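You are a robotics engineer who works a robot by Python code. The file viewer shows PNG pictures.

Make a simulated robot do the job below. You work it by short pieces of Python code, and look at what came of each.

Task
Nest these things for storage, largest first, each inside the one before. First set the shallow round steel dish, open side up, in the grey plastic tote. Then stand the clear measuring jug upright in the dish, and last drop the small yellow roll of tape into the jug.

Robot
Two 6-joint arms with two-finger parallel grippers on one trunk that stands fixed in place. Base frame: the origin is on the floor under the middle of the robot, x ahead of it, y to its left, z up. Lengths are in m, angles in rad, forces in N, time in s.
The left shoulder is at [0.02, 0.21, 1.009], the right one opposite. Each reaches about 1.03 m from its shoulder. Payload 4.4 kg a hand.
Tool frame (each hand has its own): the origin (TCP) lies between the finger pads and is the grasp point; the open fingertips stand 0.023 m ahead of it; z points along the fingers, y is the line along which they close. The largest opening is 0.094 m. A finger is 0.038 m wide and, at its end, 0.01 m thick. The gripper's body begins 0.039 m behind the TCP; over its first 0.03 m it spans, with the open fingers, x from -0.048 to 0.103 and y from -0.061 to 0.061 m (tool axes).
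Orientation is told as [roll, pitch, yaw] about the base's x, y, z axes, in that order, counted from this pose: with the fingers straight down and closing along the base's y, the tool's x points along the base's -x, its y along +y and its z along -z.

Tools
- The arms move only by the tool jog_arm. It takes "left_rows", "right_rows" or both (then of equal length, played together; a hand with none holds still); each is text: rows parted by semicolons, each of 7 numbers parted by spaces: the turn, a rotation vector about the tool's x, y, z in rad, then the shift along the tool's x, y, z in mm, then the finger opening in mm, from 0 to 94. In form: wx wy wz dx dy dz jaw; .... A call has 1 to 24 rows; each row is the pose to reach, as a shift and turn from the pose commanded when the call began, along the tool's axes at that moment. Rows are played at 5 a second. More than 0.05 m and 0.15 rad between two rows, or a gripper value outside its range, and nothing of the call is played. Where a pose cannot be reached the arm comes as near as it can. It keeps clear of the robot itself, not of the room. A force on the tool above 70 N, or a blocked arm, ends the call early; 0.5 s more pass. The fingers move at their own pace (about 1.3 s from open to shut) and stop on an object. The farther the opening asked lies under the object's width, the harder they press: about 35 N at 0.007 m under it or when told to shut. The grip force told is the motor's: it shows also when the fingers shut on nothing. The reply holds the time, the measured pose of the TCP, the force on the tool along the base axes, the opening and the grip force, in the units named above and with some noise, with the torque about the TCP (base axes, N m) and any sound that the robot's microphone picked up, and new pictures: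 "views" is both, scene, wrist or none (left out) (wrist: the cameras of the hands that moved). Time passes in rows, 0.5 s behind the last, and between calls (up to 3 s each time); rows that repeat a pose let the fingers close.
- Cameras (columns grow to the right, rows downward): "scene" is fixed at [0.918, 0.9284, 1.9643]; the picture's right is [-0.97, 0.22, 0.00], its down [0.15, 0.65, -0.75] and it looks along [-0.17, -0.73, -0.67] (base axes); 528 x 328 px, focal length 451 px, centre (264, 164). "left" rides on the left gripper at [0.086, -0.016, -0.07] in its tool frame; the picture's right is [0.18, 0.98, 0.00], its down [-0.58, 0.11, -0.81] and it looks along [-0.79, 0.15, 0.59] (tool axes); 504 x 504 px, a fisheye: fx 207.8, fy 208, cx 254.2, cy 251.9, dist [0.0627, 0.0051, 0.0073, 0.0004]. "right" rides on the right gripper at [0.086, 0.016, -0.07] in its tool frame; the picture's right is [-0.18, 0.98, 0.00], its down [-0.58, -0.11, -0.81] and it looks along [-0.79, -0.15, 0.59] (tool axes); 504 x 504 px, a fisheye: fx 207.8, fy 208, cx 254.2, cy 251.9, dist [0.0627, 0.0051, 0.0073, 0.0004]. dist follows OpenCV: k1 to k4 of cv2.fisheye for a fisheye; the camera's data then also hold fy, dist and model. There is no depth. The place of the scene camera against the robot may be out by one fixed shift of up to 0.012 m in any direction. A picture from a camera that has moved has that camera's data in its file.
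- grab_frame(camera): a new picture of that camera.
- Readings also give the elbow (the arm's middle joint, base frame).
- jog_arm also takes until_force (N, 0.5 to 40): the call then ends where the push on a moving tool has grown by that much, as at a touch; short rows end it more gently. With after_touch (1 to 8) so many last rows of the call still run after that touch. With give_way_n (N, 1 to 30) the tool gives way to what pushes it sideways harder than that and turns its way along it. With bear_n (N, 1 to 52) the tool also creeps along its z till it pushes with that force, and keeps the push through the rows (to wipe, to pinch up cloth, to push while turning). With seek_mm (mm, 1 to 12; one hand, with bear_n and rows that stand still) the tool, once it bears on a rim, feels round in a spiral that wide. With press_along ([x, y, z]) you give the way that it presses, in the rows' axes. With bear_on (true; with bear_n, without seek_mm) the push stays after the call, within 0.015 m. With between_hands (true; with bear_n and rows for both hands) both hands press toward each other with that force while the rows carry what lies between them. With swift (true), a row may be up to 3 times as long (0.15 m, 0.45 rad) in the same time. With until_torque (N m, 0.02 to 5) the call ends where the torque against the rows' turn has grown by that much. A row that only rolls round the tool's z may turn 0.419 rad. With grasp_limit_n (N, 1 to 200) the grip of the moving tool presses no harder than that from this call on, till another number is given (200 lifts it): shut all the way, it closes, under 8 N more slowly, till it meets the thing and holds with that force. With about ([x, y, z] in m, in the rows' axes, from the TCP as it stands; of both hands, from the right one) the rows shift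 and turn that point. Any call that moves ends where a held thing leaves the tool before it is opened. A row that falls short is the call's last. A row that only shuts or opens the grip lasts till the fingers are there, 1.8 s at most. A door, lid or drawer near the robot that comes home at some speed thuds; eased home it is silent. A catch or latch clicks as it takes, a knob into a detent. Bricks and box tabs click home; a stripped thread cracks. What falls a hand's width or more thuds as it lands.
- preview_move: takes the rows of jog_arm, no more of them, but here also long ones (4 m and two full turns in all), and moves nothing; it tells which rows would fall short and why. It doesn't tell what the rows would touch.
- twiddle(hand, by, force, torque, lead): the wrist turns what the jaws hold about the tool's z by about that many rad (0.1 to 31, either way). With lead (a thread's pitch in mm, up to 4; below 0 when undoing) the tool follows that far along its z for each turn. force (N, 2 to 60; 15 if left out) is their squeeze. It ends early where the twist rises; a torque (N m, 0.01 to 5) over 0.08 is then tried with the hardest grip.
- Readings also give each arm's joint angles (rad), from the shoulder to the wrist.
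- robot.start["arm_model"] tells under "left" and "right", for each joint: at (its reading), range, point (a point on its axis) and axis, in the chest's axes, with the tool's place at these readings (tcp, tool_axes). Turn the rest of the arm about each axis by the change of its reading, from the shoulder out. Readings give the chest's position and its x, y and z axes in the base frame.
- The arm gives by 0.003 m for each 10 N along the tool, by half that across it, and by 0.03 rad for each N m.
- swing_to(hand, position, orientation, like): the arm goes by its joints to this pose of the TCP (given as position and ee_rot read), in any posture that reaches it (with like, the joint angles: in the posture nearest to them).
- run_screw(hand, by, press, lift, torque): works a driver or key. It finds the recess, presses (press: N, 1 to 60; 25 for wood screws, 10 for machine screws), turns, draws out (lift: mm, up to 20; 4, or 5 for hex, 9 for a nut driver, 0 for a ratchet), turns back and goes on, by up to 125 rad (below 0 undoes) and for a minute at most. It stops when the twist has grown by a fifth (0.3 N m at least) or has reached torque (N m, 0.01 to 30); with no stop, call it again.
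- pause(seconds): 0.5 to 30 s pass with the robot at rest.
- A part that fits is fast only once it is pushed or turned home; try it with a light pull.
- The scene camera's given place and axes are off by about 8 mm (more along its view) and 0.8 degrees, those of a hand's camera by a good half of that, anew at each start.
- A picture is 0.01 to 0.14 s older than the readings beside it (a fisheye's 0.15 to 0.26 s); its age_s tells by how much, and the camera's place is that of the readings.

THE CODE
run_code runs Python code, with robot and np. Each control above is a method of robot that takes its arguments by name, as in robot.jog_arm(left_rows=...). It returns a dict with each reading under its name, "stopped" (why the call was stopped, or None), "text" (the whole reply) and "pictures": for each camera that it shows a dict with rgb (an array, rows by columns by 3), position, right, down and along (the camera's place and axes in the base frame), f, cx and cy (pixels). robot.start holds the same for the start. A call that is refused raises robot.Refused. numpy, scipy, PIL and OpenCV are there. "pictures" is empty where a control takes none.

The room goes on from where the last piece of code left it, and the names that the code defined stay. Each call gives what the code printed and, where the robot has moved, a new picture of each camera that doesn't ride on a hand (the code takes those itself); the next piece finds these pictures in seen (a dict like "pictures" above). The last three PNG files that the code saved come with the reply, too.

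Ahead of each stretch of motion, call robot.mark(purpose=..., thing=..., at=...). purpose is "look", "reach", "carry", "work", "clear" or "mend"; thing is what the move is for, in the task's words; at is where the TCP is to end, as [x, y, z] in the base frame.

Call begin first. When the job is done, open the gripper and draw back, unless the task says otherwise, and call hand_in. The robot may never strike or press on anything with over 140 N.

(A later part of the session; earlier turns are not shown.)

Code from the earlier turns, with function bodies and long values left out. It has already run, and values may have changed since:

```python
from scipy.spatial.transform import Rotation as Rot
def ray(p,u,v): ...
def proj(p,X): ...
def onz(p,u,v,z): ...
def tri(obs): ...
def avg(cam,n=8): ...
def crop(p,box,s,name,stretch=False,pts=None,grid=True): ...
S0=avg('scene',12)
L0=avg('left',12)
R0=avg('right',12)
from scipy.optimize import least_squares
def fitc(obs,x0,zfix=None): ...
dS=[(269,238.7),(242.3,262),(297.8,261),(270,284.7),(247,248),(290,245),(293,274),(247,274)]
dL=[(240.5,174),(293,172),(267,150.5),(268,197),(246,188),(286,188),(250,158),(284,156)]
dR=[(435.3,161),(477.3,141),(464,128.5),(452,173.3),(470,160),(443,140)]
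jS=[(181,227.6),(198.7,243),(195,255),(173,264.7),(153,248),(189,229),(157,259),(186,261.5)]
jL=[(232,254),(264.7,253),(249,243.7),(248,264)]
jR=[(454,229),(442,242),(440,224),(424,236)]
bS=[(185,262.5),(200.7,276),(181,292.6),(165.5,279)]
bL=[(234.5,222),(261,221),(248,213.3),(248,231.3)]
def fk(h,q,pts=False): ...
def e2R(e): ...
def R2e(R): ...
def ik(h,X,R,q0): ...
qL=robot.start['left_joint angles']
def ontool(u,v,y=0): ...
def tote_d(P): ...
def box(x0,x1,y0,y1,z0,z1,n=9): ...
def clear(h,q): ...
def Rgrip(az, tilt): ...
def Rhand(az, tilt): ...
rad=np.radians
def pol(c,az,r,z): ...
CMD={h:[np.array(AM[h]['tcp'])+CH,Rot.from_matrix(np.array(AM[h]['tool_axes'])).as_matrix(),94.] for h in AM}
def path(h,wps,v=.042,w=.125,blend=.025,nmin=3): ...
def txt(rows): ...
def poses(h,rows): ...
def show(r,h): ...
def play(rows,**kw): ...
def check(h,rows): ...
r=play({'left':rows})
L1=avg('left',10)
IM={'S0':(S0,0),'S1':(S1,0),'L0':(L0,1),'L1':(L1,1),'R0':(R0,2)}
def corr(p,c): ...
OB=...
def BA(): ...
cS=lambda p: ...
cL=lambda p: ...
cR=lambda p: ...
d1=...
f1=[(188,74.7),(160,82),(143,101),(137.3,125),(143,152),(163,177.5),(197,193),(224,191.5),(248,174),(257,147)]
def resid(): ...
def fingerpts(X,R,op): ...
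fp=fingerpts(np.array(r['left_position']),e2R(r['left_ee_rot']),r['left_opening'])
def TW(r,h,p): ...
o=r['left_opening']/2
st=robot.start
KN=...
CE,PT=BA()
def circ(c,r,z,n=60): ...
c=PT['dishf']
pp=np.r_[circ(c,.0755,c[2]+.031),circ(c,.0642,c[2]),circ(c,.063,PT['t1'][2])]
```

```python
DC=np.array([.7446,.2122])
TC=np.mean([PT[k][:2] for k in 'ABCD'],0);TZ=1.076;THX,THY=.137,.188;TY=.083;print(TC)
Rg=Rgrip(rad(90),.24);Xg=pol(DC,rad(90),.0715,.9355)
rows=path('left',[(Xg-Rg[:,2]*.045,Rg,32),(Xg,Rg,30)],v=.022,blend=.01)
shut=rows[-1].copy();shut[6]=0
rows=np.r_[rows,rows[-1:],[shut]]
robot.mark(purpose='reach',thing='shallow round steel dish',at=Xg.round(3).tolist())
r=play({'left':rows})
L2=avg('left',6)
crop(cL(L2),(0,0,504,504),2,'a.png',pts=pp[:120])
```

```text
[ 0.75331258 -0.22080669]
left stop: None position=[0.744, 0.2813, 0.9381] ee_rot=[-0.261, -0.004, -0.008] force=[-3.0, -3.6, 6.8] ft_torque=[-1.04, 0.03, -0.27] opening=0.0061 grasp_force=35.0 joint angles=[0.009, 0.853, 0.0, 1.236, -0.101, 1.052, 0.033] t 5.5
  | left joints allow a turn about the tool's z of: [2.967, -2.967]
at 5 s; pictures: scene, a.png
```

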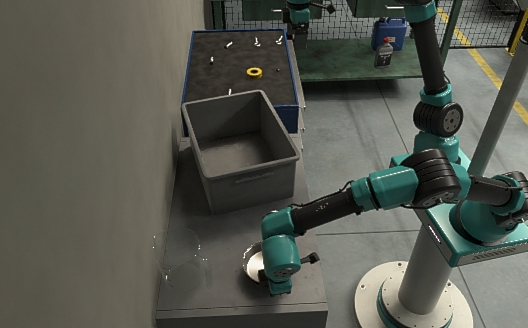

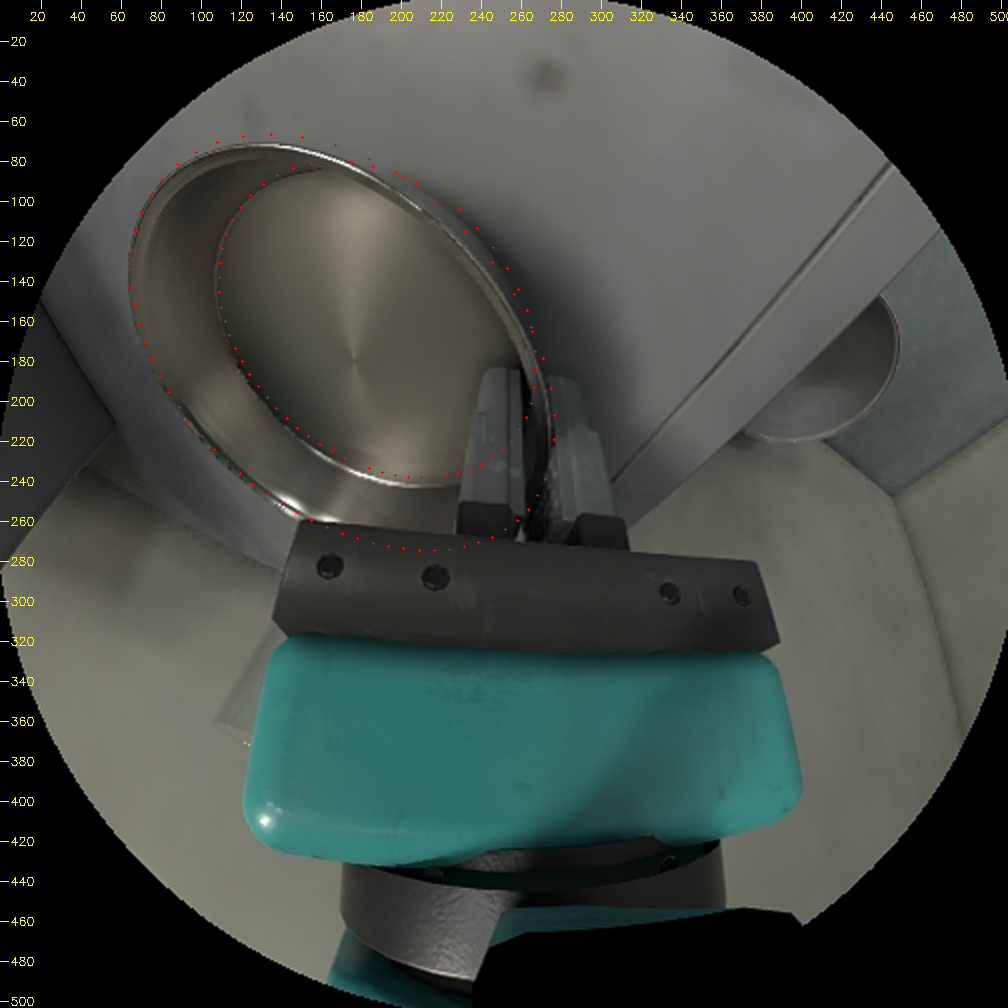

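```python
Xm=np.array(r['left_position']);Rm=e2R(r['left_ee_rot'])
dishW=np.r_[circ(DC,.076,.938),circ(DC,.066,.894)]
dishT=(dishW-Xm)@Rm
dishT2=Rot.from_euler('x',.2).apply(dishW-Xm)@Rm
def heldclear(h,rows,PTS): return np.array([tote_d(X+PTS@R.T).min() for X,R,j in poses(h,rows)]).round(3)
R1=Rgrip(rad(90),.29);R2=Rgrip(rad(92),.30)
Xe=np.array([.735,-.115,1.10])
rows=path('left',[([.742,.283,1.02],R1,0),([.73,.20,1.175],R1,0),([.715,-.07,1.175],R2,0),(Xe,R2,0)],v=.04,blend=.03)
check('left',rows);print(heldclear('left',rows,np.r_[dishT,dishT2]))
```

```text
18 rows {'body': 0.044, 'cam': 0.089, 'wrist': 0.083, 'j6': 0.139, 'fore': 0.184, '-ikerr': -0.0} q [-0.54   1.022  0.     0.825 -0.051  1.31   0.587]
every row is in reach
[0.158 0.158 0.153 0.14  0.124 0.109 0.1   0.082 0.053 0.033 0.036 0.043
 0.049 0.052 0.052 0.053 0.052 0.051]
at 5 s; pictures: scene
```

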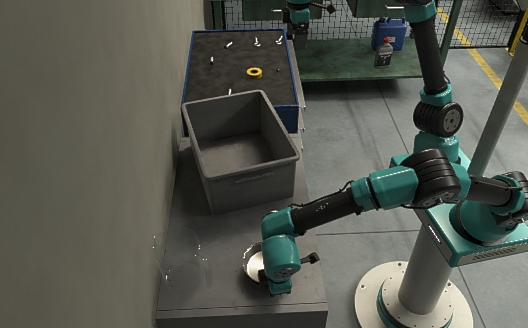

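```python
robot.mark(purpose='carry',thing='shallow round steel dish',at=Xe.round(3).tolist())
r=play({'left':rows})
L3=avg('left',8);S3=avg('scene',8);R3=avg('right',8)
X3=np.array(r['left_position']);Rr3=e2R(r['left_ee_rot'])
crop(cL(L3),(0,0,504,504),2,'a.png',pts=X3+dishT[:60]@Rr3.T)
crop(cS(S3),(170,60,330,220),6,'b.png',pts=X3+dishT[:60]@Rr3.T)
crop(cR(R3),(200,90,480,330),4,'c.png',pts=X3+dishT@Rr3.T)
```

```text
left stop: None position=[0.7348, -0.1163, 1.1005] ee_rot=[-0.302, 0.003, 0.037] force=[-0.2, 0.6, -3.1] ft_torque=[0.17, 0.04, -0.01] opening=0.0055 grasp_force=35.5 joint angles=[-0.541, 1.025, 0.0, 0.815, -0.047, 1.321, 0.586] t 9.7
  | left joints allow a turn about the tool's z of: [3.491, -2.269]
at 10 s; pictures: scene, a.png, b.png, c.png
```

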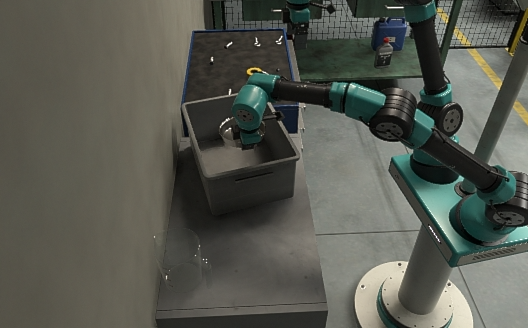

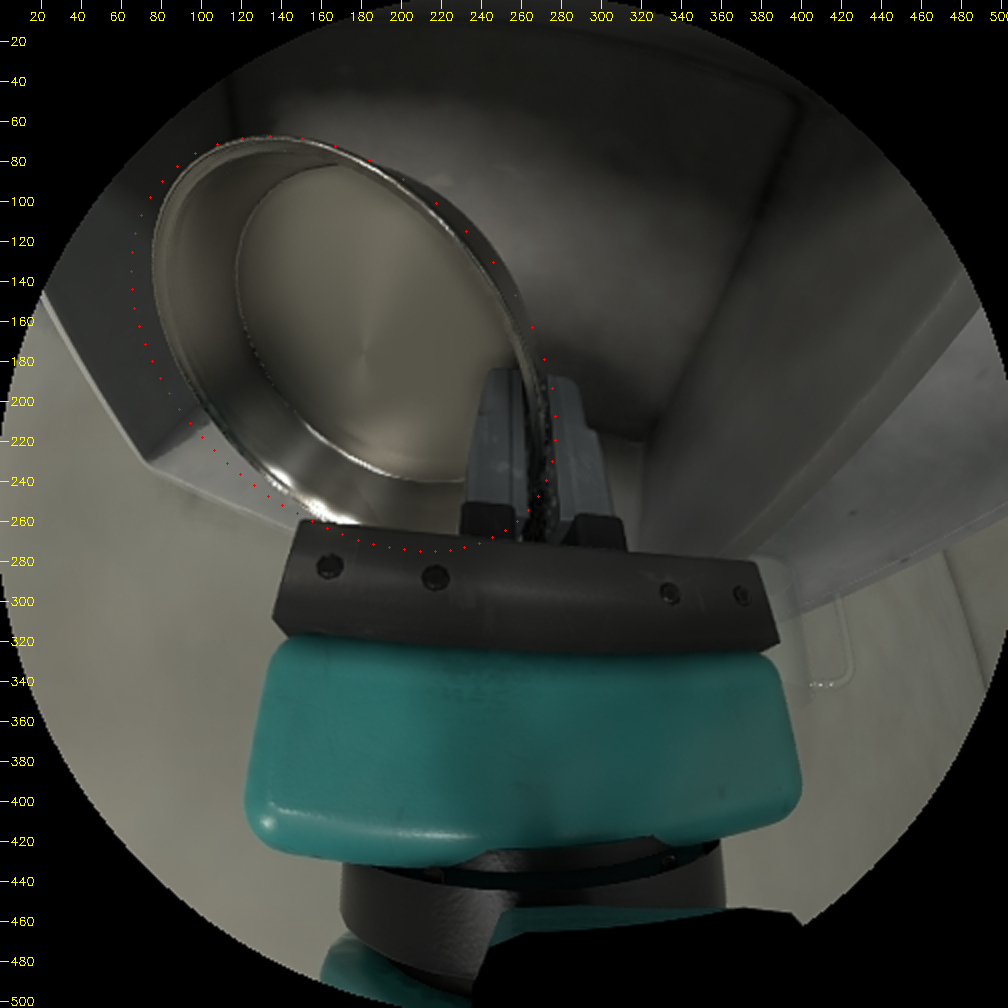

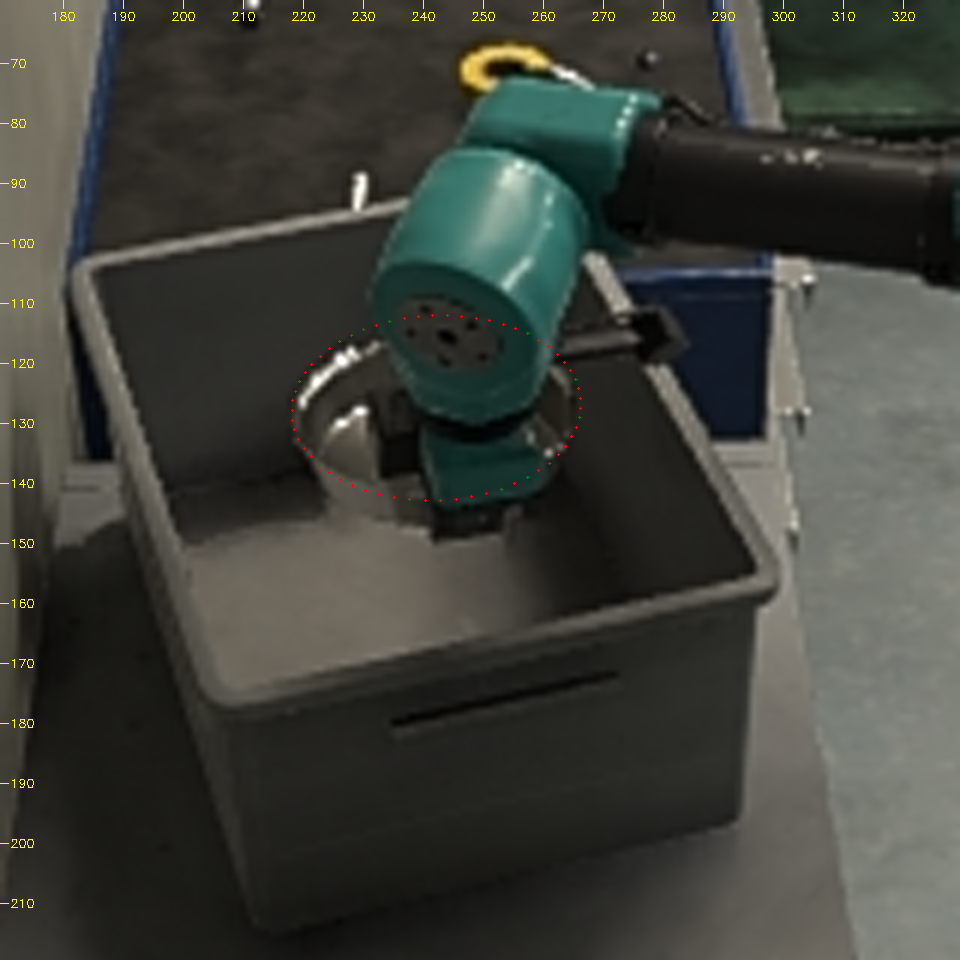

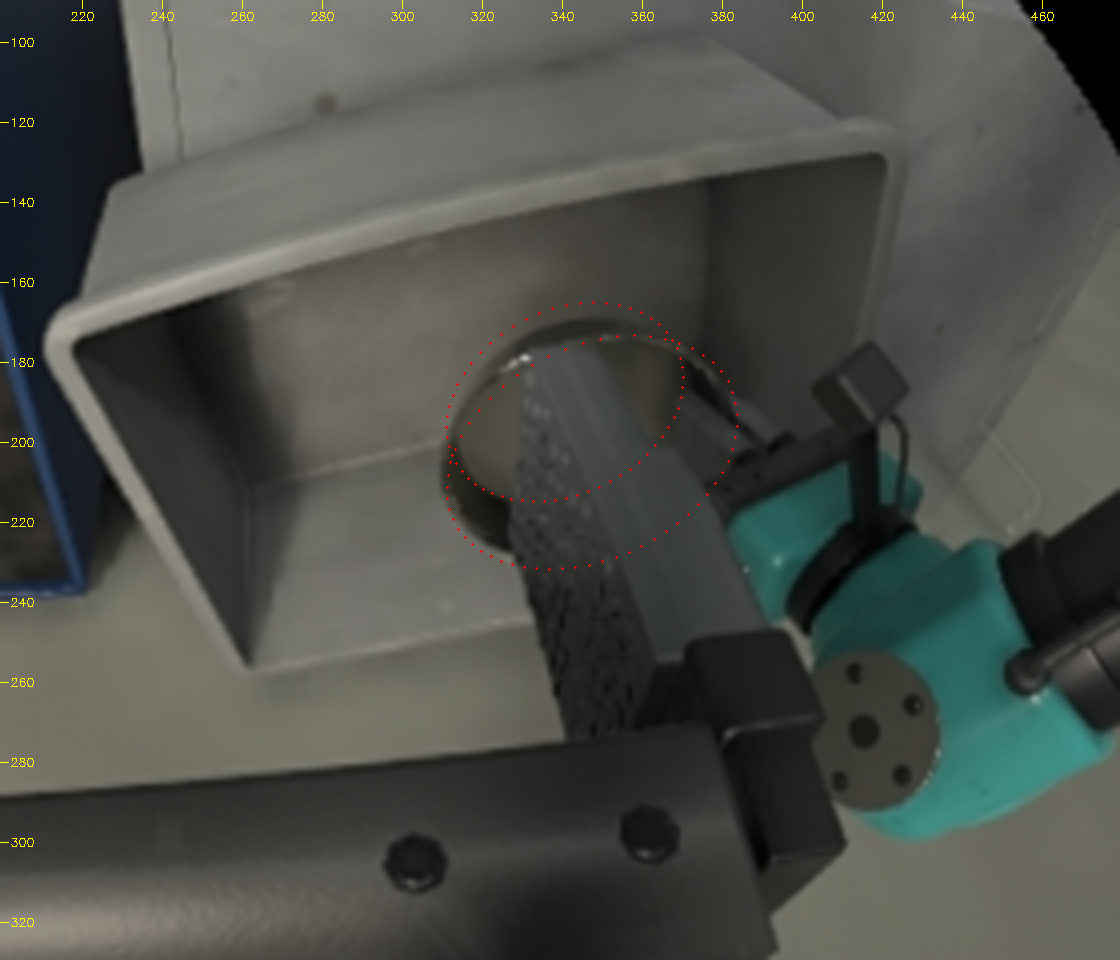

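```python
def fitdish(p,rim,flo,cen,c0):
    def f(x):
        R=Rot.from_rotvec([x[3],x[4],0]).as_matrix();res=[]
        for pts,rr,zz in [(rim,.0755,.03),(flo,.0642,0)]:
            q=proj(p,x[:3]+circ([0,0],rr,zz,3000)@R.T)
            for uv in pts:
                i=np.linalg.norm(q-uv,axis=1).argmin();t=q[(i+1)%3000]-q[i-1];t/=np.linalg.norm(t);d=q[i]-uv
                res.append(t[0]*d[1]-t[1]*d[0])
        if cen: res+=list(proj(p,x[:3])[0]-cen)
        return res
    s=least_squares(f,np.r_[c0,0,0],x_scale=.01);return s.x.round(4),np.abs(s.fun).max().round(1)
print(fitdish(cL(L2),[(63,135),(80,87),(128,70),(180,85),(230,118),(263,168),(80,194),(120,238),(148,260)],[(107,140),(125,95),(155,83),(122,190),(165,232),(210,242)],(176.5,180),[.745,.212,.907]))
x,_=fitdish(cL(L3),[(75,128),(92,84),(135,66.5),(185,81),(230,118),(262,170),(88,186),(125,233),(160,258)],[(117,135),(132,94),(162,82),(130,182),(170,226),(220,240)],(181,177),[.735,-.19,1.07]);print(x,_)
Rd=Rot.from_rotvec([x[3],x[4],0]).as_matrix()
dcT=Rr3.T@(x[:3]-X3);print(dcT)
Rl=Rd.T@Rr3;print(R2e(Rl),Rl@dcT)
dishT=(x[:3]+np.r_[circ([0,0],.076,.031),circ([0,0],.064,-.0125)]@Rd.T-X3)@Rr3
for c in [(.76,-.27),(.76,-.285),(.765,-.295)]:
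  for az in [90,95]:
    Rf=Rgrip(rad(az),.35);Xf=np.r_[c,.911]-Rf@dcT
    q,e=ik('left',Xf,Rf,qL);print(c,az,Xf.round(3),q,e,clear('left',q))
    for a2 in [100,108]:
        q,e=ik('left',pol(c,rad(a2),.085,1.04),Rhand(rad(a2),rad(40)),qL);print('    jug',a2,q,e,clear('left',q))
```

```text
(array([0.7448, 0.213 , 0.9117, 0.012 , 0.0058]), np.float64(2.4))
[ 0.7382 -0.1853  1.0708  0.0453  0.0031] 1.5
[-0.00093435 -0.05711941  0.04889939]
[-0.34738371  0.00157524  0.03689616] [ 0.00348718 -0.07027392 -0.02653423]
(0.76, -0.27) 90 [ 0.759 -0.2    0.937] [-5.390e-01  1.313e+00  0.000e+00  6.680e-01 -1.000e-03  1.159e+00
  5.400e-01] 0.0 {'body': 0.072, 'cam': 0.035, 'wrist': 0.063, 'j6': 0.039, 'fore': 0.042}
    jug 100 [-0.517  1.058  0.     0.938  0.305  0.896 -1.062] 0.0 {'body': 0.055, 'cam': 0.016, 'wrist': 0.047, 'j6': 0.037, 'fore': 0.125}
    jug 108 [-0.543  1.003  0.     1.077  0.249  0.733 -0.909] 0.0 {'body': 0.041, 'cam': 0.022, 'wrist': 0.05, 'j6': 0.04, 'fore': 0.114}
(0.76, -0.27) 95 [ 0.753 -0.2    0.937] [-0.547  1.272  0.     0.767 -0.02   1.076  0.639] 0.0 {'body': 0.075, 'cam': 0.027, 'wrist': 0.063, 'j6': 0.039, 'fore': 0.042}
    jug 100 [-0.517  1.058  0.     0.938  0.305  0.896 -1.062] 0.0 {'body': 0.055, 'cam': 0.016, 'wrist': 0.047, 'j6': 0.037, 'fore': 0.125}
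    jug 108 [-0.543  1.003  0.     1.077  0.249  0.733 -0.909] 0.0 {'body': 0.041, 'cam': 0.022, 'wrist': 0.05, 'j6': 0.04, 'fore': 0.114}
(0.76, -0.285) 90 [ 0.759 -0.215  0.937] [-5.540e-01  1.351e+00  0.000e+00  5.960e-01 -1.000e-03  1.193e+00
  5.540e-01] 0.0 {'body': 0.073, 'cam': 0.033, 'wrist': 0.078, 'j6': 0.054, 'fore': 0.036}
    jug 100 [-0.533  1.08   0.     0.904  0.298  0.902 -1.04 ] 0.0 {'body': 0.062, 'cam': 0.031, 'wrist': 0.059, 'j6': 0.042, 'fore': 0.123}
    jug 108 [-0.559  1.024  0.     1.046  0.239  0.739 -0.885] 0.0 {'body': 0.04, 'cam': 0.037, 'wrist': 0.062, 'j6': 0.045, 'fore': 0.112}
(0.76, -0.285) 95 [ 0.753 -0.215  0.937] [-0.562  1.304  0.     0.708 -0.02   1.104  0.653] 0.0 {'body': 0.087, 'cam': 0.026, 'wrist': 0.078, 'j6': 0.05, 'fore': 0.039}
    jug 100 [-0.533  1.08   0.     0.904  0.298  0.902 -1.04 ] 0.0 {'body': 0.062, 'cam': 0.031, 'wrist': 0.059, 'j6': 0.042, 'fore': 0.123}
    jug 108 [-0.559  1.024  0.     1.046  0.239  0.739 -0.885] 0.0 {'body': 0.04, 'cam': 0.037, 'wrist': 0.062, 'j6': 0.045, 'fore': 0.112}
(0.765, -0.295) 90 [ 0.764 -0.225  0.937] [-5.600e-01  1.412e+00  0.000e+00  4.660e-01 -1.000e-03  1.262e+00
  5.610e-01] 0.0 {'body': 0.069, 'cam': 0.038, 'wrist': 0.075, 'j6': 0.058, 'fore': 0.028}
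    jug 100 [-0.54   1.109  0.     0.85   0.29   0.925 -1.023] 0.0 {'body': 0.066, 'cam': 0.041, 'wrist': 0.067, 'j6': 0.047, 'fore': 0.122}
    jug 108 [-0.567  1.05   0.     0.999  0.231  0.758 -0.869] 0.0 {'body': 0.044, 'cam': 0.048, 'wrist': 0.069, 'j6': 0.051, 'fore': 0.113}
(0.765, -0.295) 95 [ 0.758 -0.225  0.937] [-0.568  1.349  0.     0.613 -0.02   1.154  0.658] 0.0 {'body': 0.082, 'cam': 0.03, 'wrist': 0.086, 'j6': 0.053, 'fore': 0.035}
    jug 100 [-0.54   1.109  0.     0.85   0.29   0.925 -1.023] 0.0 {'body': 0.066, 'cam': 0.041, 'wrist': 0.067, 'j6': 0.047, 'fore': 0.122}
    jug 108 [-0.567  1.05   0.     0.999  0.231  0.758 -0.869] 0.0 {'body': 0.044, 'cam': 0.048, 'wrist': 0.069, 'j6': 0.051, 'fore': 0.113}
at 10 s; pictures: none, as the robot has not moved
```

```python
Rf=Rgrip(rad(90),.34);Xf=np.array([.759,-.213,.957])
rows=path('left',[([.753,-.18,1.02],Rf,0),(Xf,Rf,0)],v=.032,blend=.02)
check('left',rows);print(heldclear('left',rows,dishT))
robot.mark(purpose='carry',thing='shallow round steel dish',at=[.759,-.213,.942])
r=play({'left':rows})
if not r['stopped'] and r['left_force'][2]<0:
    rows=path('left',[([.759,-.213,.930],Rf,0)],v=.0035)
    r=play({'left':rows},until_force=3.5)
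L4=avg('left',6);S4=avg('scene',6);R4=avg('right',6)
crop(cL(L4),(0,0,504,504),2,'a.png',stretch=True)
crop(cR(R4),(200,90,480,330),4,'c.png',stretch=True)
```

```text
8 rows {'body': 0.034, 'cam': 0.031, 'wrist': 0.067, 'j6': 0.06, 'fore': 0.05, '-ikerr': -0.0} q [-0.561  1.342  0.     0.566 -0.01   1.238  0.565]
every row is in reach
[0.053 0.052 0.055 0.058 0.06  0.061 0.053 0.049]
left stop: None position=[0.7598, -0.2124, 0.9551] ee_rot=[-0.34, 0.0, 0.0] force=[-0.5, -0.7, -2.1] ft_torque=[0.17, -0.01, -0.02] opening=0.0055 grasp_force=34.9 joint angles=[-0.56, 1.344, 0.0, 0.56, -0.009, 1.243, 0.56] t 11.7
  | left joints allow a turn about the tool's z of: [3.491, -2.443]
left stop: stopped in row 8 (left hand): the force on the tool changed by as much as was asked; the commanded pose now lies on the row's line, as far along as the tool got position=[0.7585, -0.2125, 0.9411] ee_rot=[-0.342, -0.001, -0.004] force=[0.3, 0.5, -1.3] ft_torque=[0.14, 0.01, -0.05] opening=0.0055 grasp_force=35.5 joint angles=[-0.555, 1.349, 0.0, 0.592, -0.007, 1.206, 0.553] t 13.7
  | left joints allow a turn about the tool's z of: [3.491, -2.443]
  | stopped in row 8 (left hand): the force on the tool changed by as much as was asked; the commanded pose now lies on the row's line, as far along as the tool got
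at 14 s; pictures: scene, a.png, c.png
```

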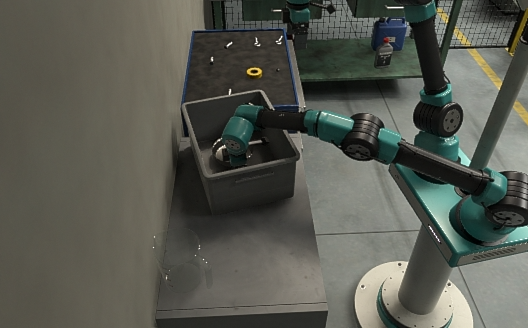

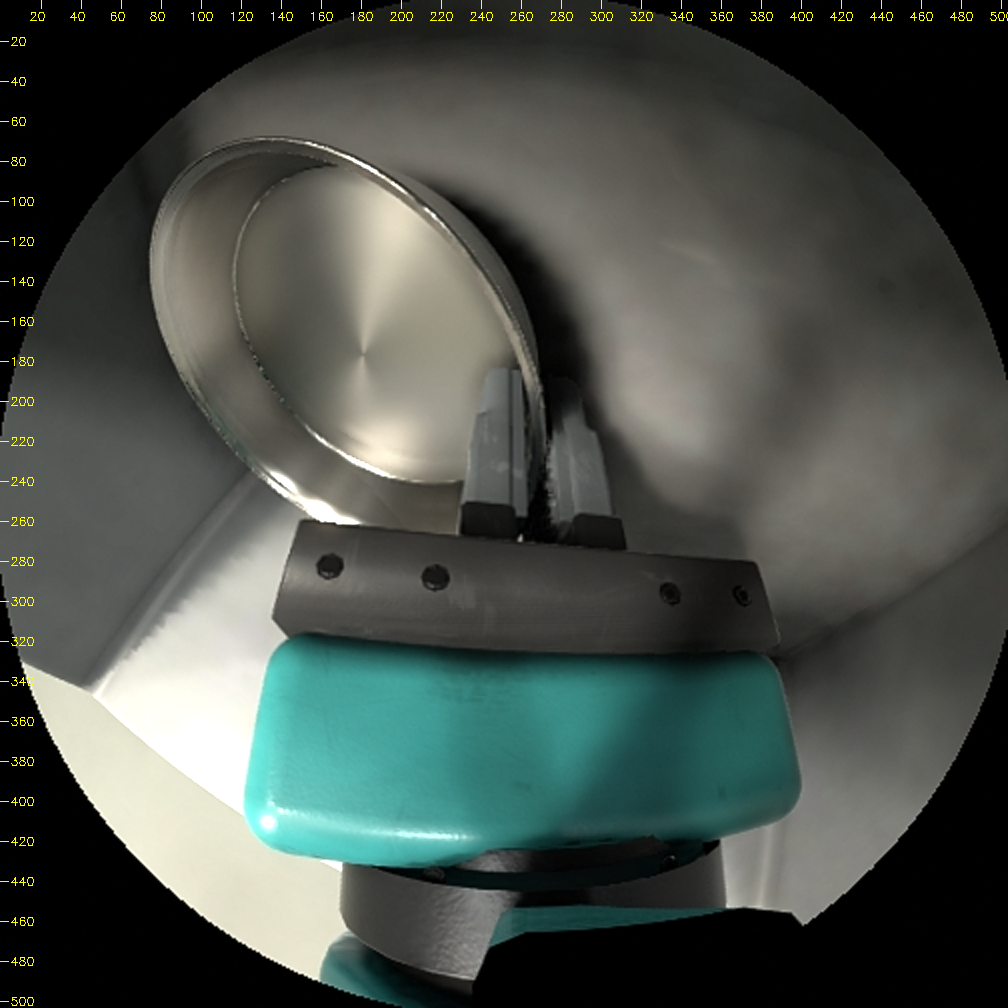

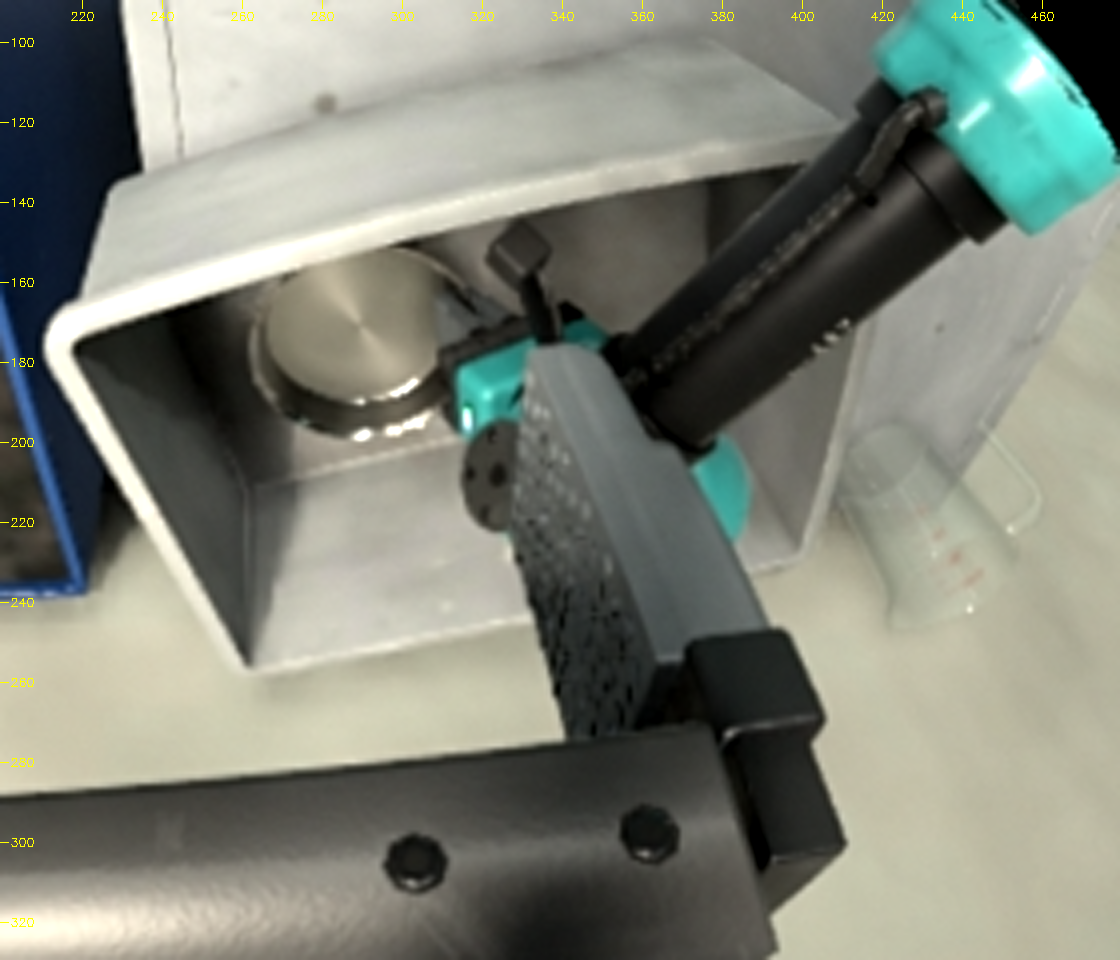

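```python
print('jug rim',fitc([(cS(S0),jS),(cL(L0),jL),(cR(R0),jR[:2])],[.97,.18,1.04,.06]))
print('jug base',fitc([(cS(S0),bS),(cL(L0),bL)],[.97,.18,.9,.05]))
print('spout',tri([(cS(S0),154,234),(cL(L0),234,261),(cR(R0),422,246)]))
print('wall',onz(cS(S0),169,218,.894),onz(cS(S0),156.5,309,.894))
JC=np.array([.984,.185]);JA=np.arctan2(.2508-.185,.9207-.984);print(np.degrees(JA))
def jugpts(c,az,z0=.894):
    hp=[pol(c,az,rr,z0+zz) for rr,zz in [(.058,.135),(.07,.135),(.08,.135),(.09,.129)]+[(.092,z) for z in np.linspace(.12,.03,10)]]
    return np.r_[circ(c,.058,z0+.146,40),circ(c,.048,z0,40),hp]
jp=jugpts(JC,JA)
crop(cL(L3),(370,270,450,380),9,'a.png',stretch=True,pts=jp)
crop(cR(R0),(400,185,470,255),13,'b.png',stretch=True,pts=jp)
crop(cS(S0),(145,220,220,300),12,'c.png',stretch=85,pts=jp)
```

```text
jug rim (array([0.9856, 0.1854, 1.0404, 0.0583]), np.float64(0.0036))
jug base (array([0.9859, 0.1819, 0.8942, 0.0493]), np.float64(0.0015))
spout (array([1.0367, 0.138 , 1.0395]), [0.004, 0.0024, 0.0016])
wall [ 1.00860658 -0.0468482   0.894     ] [1.0632139 0.2645972 0.894    ]
133.8906154296433
at 14 s; pictures: a.png, b.png, c.png
```

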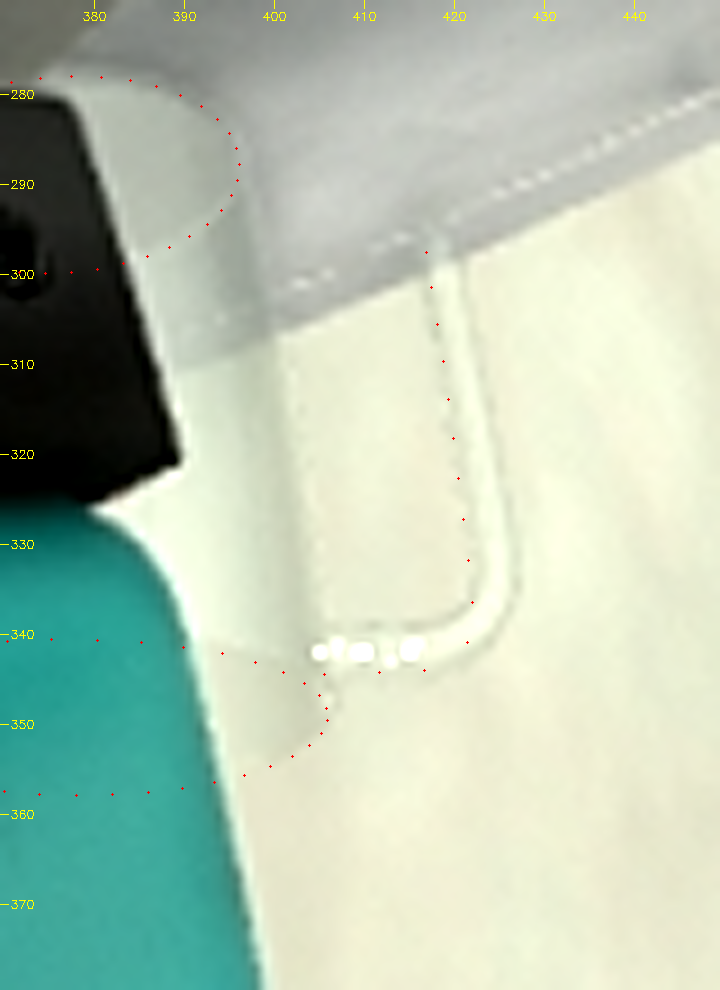

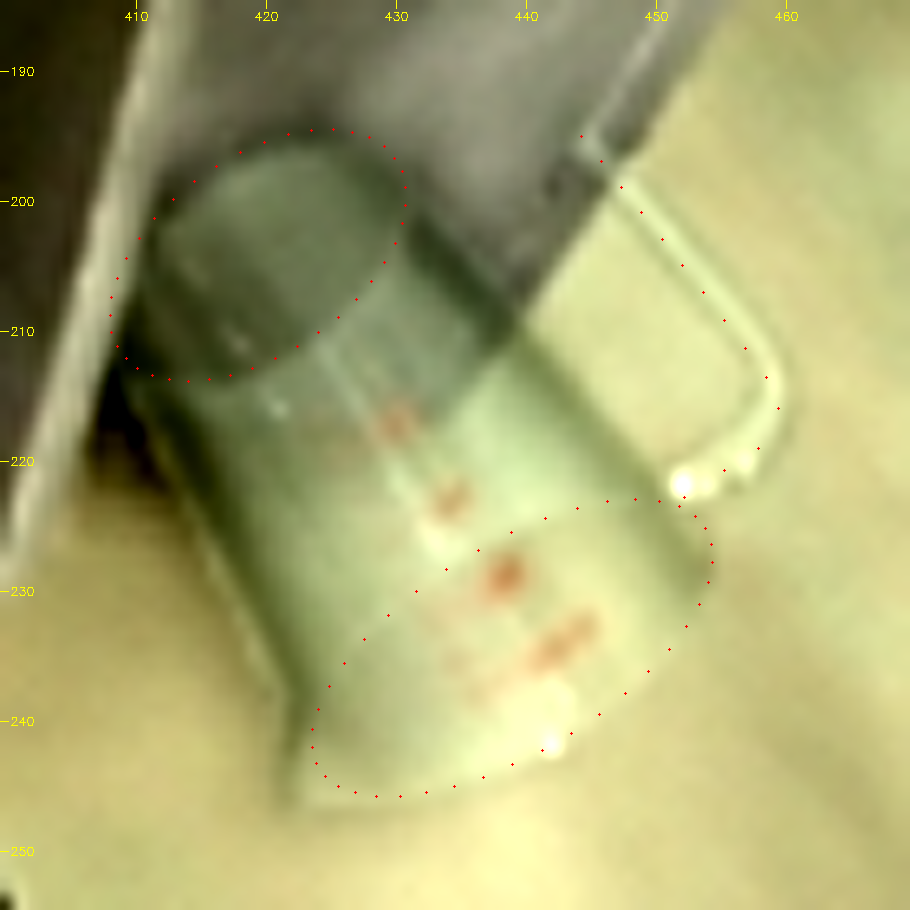

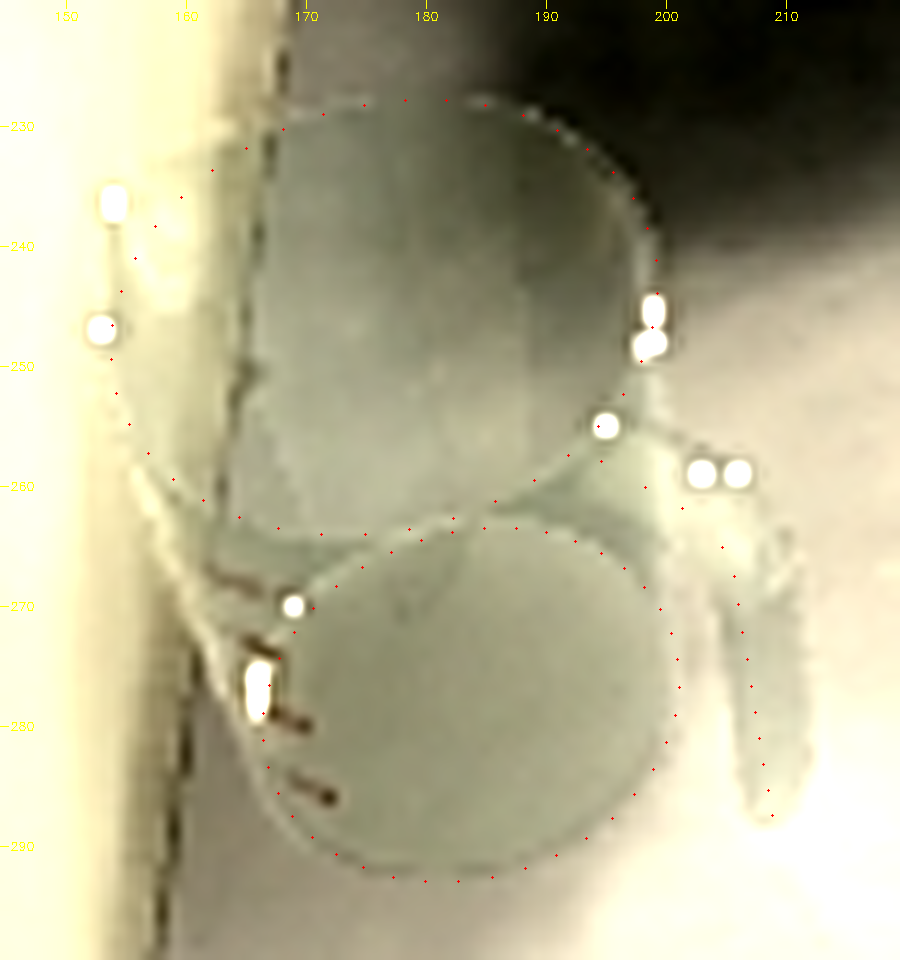

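```python
JC=np.array([.985,.184]);JA=rad(135.3)
Rj=Rhand(JA,rad(42));Xj=pol(JC,JA,.093,1.02);Xjp=Xj-Rj[:,2]*.065
print(ik('left',Xj,Rj,qL))
X0,Rc,_=CMD['left']
robot.mark(purpose='clear',thing='shallow round steel dish',at=(X0-Rc[:,2]*.04).round(3).tolist())
rows=np.array([[0,0,0,0,0,0,28.],[0,0,0,0,0,-.008,28],[0,0,0,0,0,-.024,28],[0,0,0,0,0,-.04,28]])
r=play({'left':rows})
L5=avg('left',6)
X0,Rc,_=CMD['left']
rows=path('left',[([.745,-.145,1.10],Rc,35),([.735,-.04,1.165],Rc,45),([.80,.22,1.16],Rhand(JA,rad(36)),55),(Xj-Rj[:,2]*.115,Rj,55),(Xjp,Rj,55)],blend=.025)
check('left',rows);print(heldclear('left',rows,box(-.02,.02,-.045,.045,-.04,.023)))
crop(cL(L5),(0,0,504,504),2,'a.png',stretch=True)
```

```text
(array([-0.002,  1.151,  0.   ,  0.428,  0.216,  1.065, -0.927]), 0.0)
left stop: None position=[0.7588, -0.2002, 0.9768] ee_rot=[-0.342, -0.001, -0.004] force=[0.1, 0.1, 0.9] ft_torque=[0.0, 0.0, 0.0] opening=0.0276 grasp_force=0.1 joint angles=[-0.555, 1.302, 0.0, 0.59, -0.005, 1.255, 0.553] t 15.4
  | left joints allow a turn about the tool's z of: [3.491, -2.443]
20 rows {'body': 0.049, 'cam': 0.033, 'wrist': 0.074, 'j6': 0.061, 'fore': 0.084, '-ikerr': -0.0} q [ 0.013  0.99   0.     0.623  0.228  1.036 -0.953]
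every row is in reach
[0.103 0.089 0.072 0.062 0.042 0.03  0.048 0.064 0.073 0.081 0.099 0.121
 0.146 0.174 0.2   0.222 0.243 0.25  0.241 0.236]
at 15 s; pictures: scene, a.png
```

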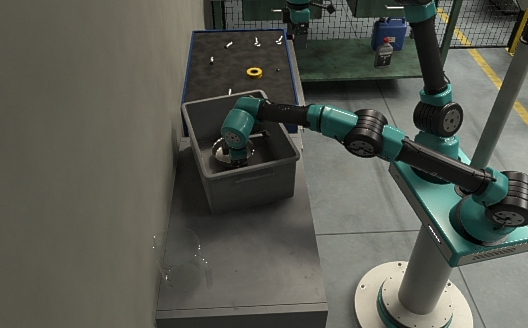

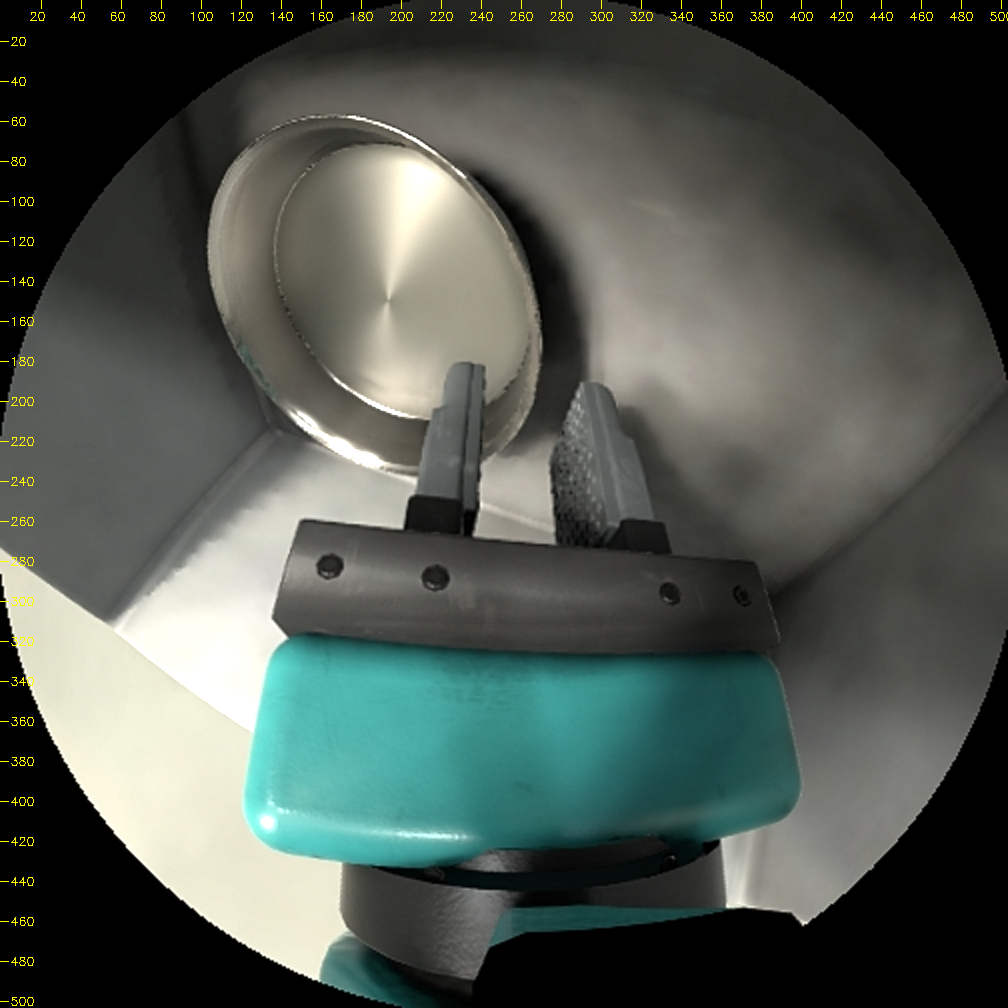

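```python
robot.mark(purpose='reach',thing='clear measuring jug',at=Xjp.round(3).tolist())
r=play({'left':rows})
L6=avg('left',12);S6=avg('scene',8);R6=avg('right',8)
def jugpts(c,az,z0=.894):
    hp=[pol(c,az,rr,z0+zz) for rr,zz in [(.058,.131),(.07,.131),(.08,.131),(.09,.129)]+[(.093+(z-.028)*.04,z) for z in np.linspace(.12,.028,10)]]
    return np.r_[circ(c,.058,z0+.146,40),circ(c,.049,z0,40),hp]
jp=jugpts(JC,JA)
crop(cL(L6),(130,60,390,320),4,'a.png',stretch=True,pts=jp)
crop(cS(S6),(140,110,320,310),5,'b.png',stretch=True)
crop(cR(R6),(240,130,500,290),5,'c.png',stretch=True)
```

```text
left stop: None position=[0.8879, 0.2792, 1.0697] ee_rot=[0.003, -0.732, -0.78] force=[1.0, -0.5, 0.9] ft_torque=[0.02, 0.0, -0.01] opening=0.0553 grasp_force=0.2 joint angles=[0.01, 0.984, 0.0, 0.634, 0.222, 1.028, -0.948] t 19.9
  | left joints allow a turn about the tool's z of: [1.92, -3.84]
at 20 s; pictures: scene, a.png, b.png, c.png
```

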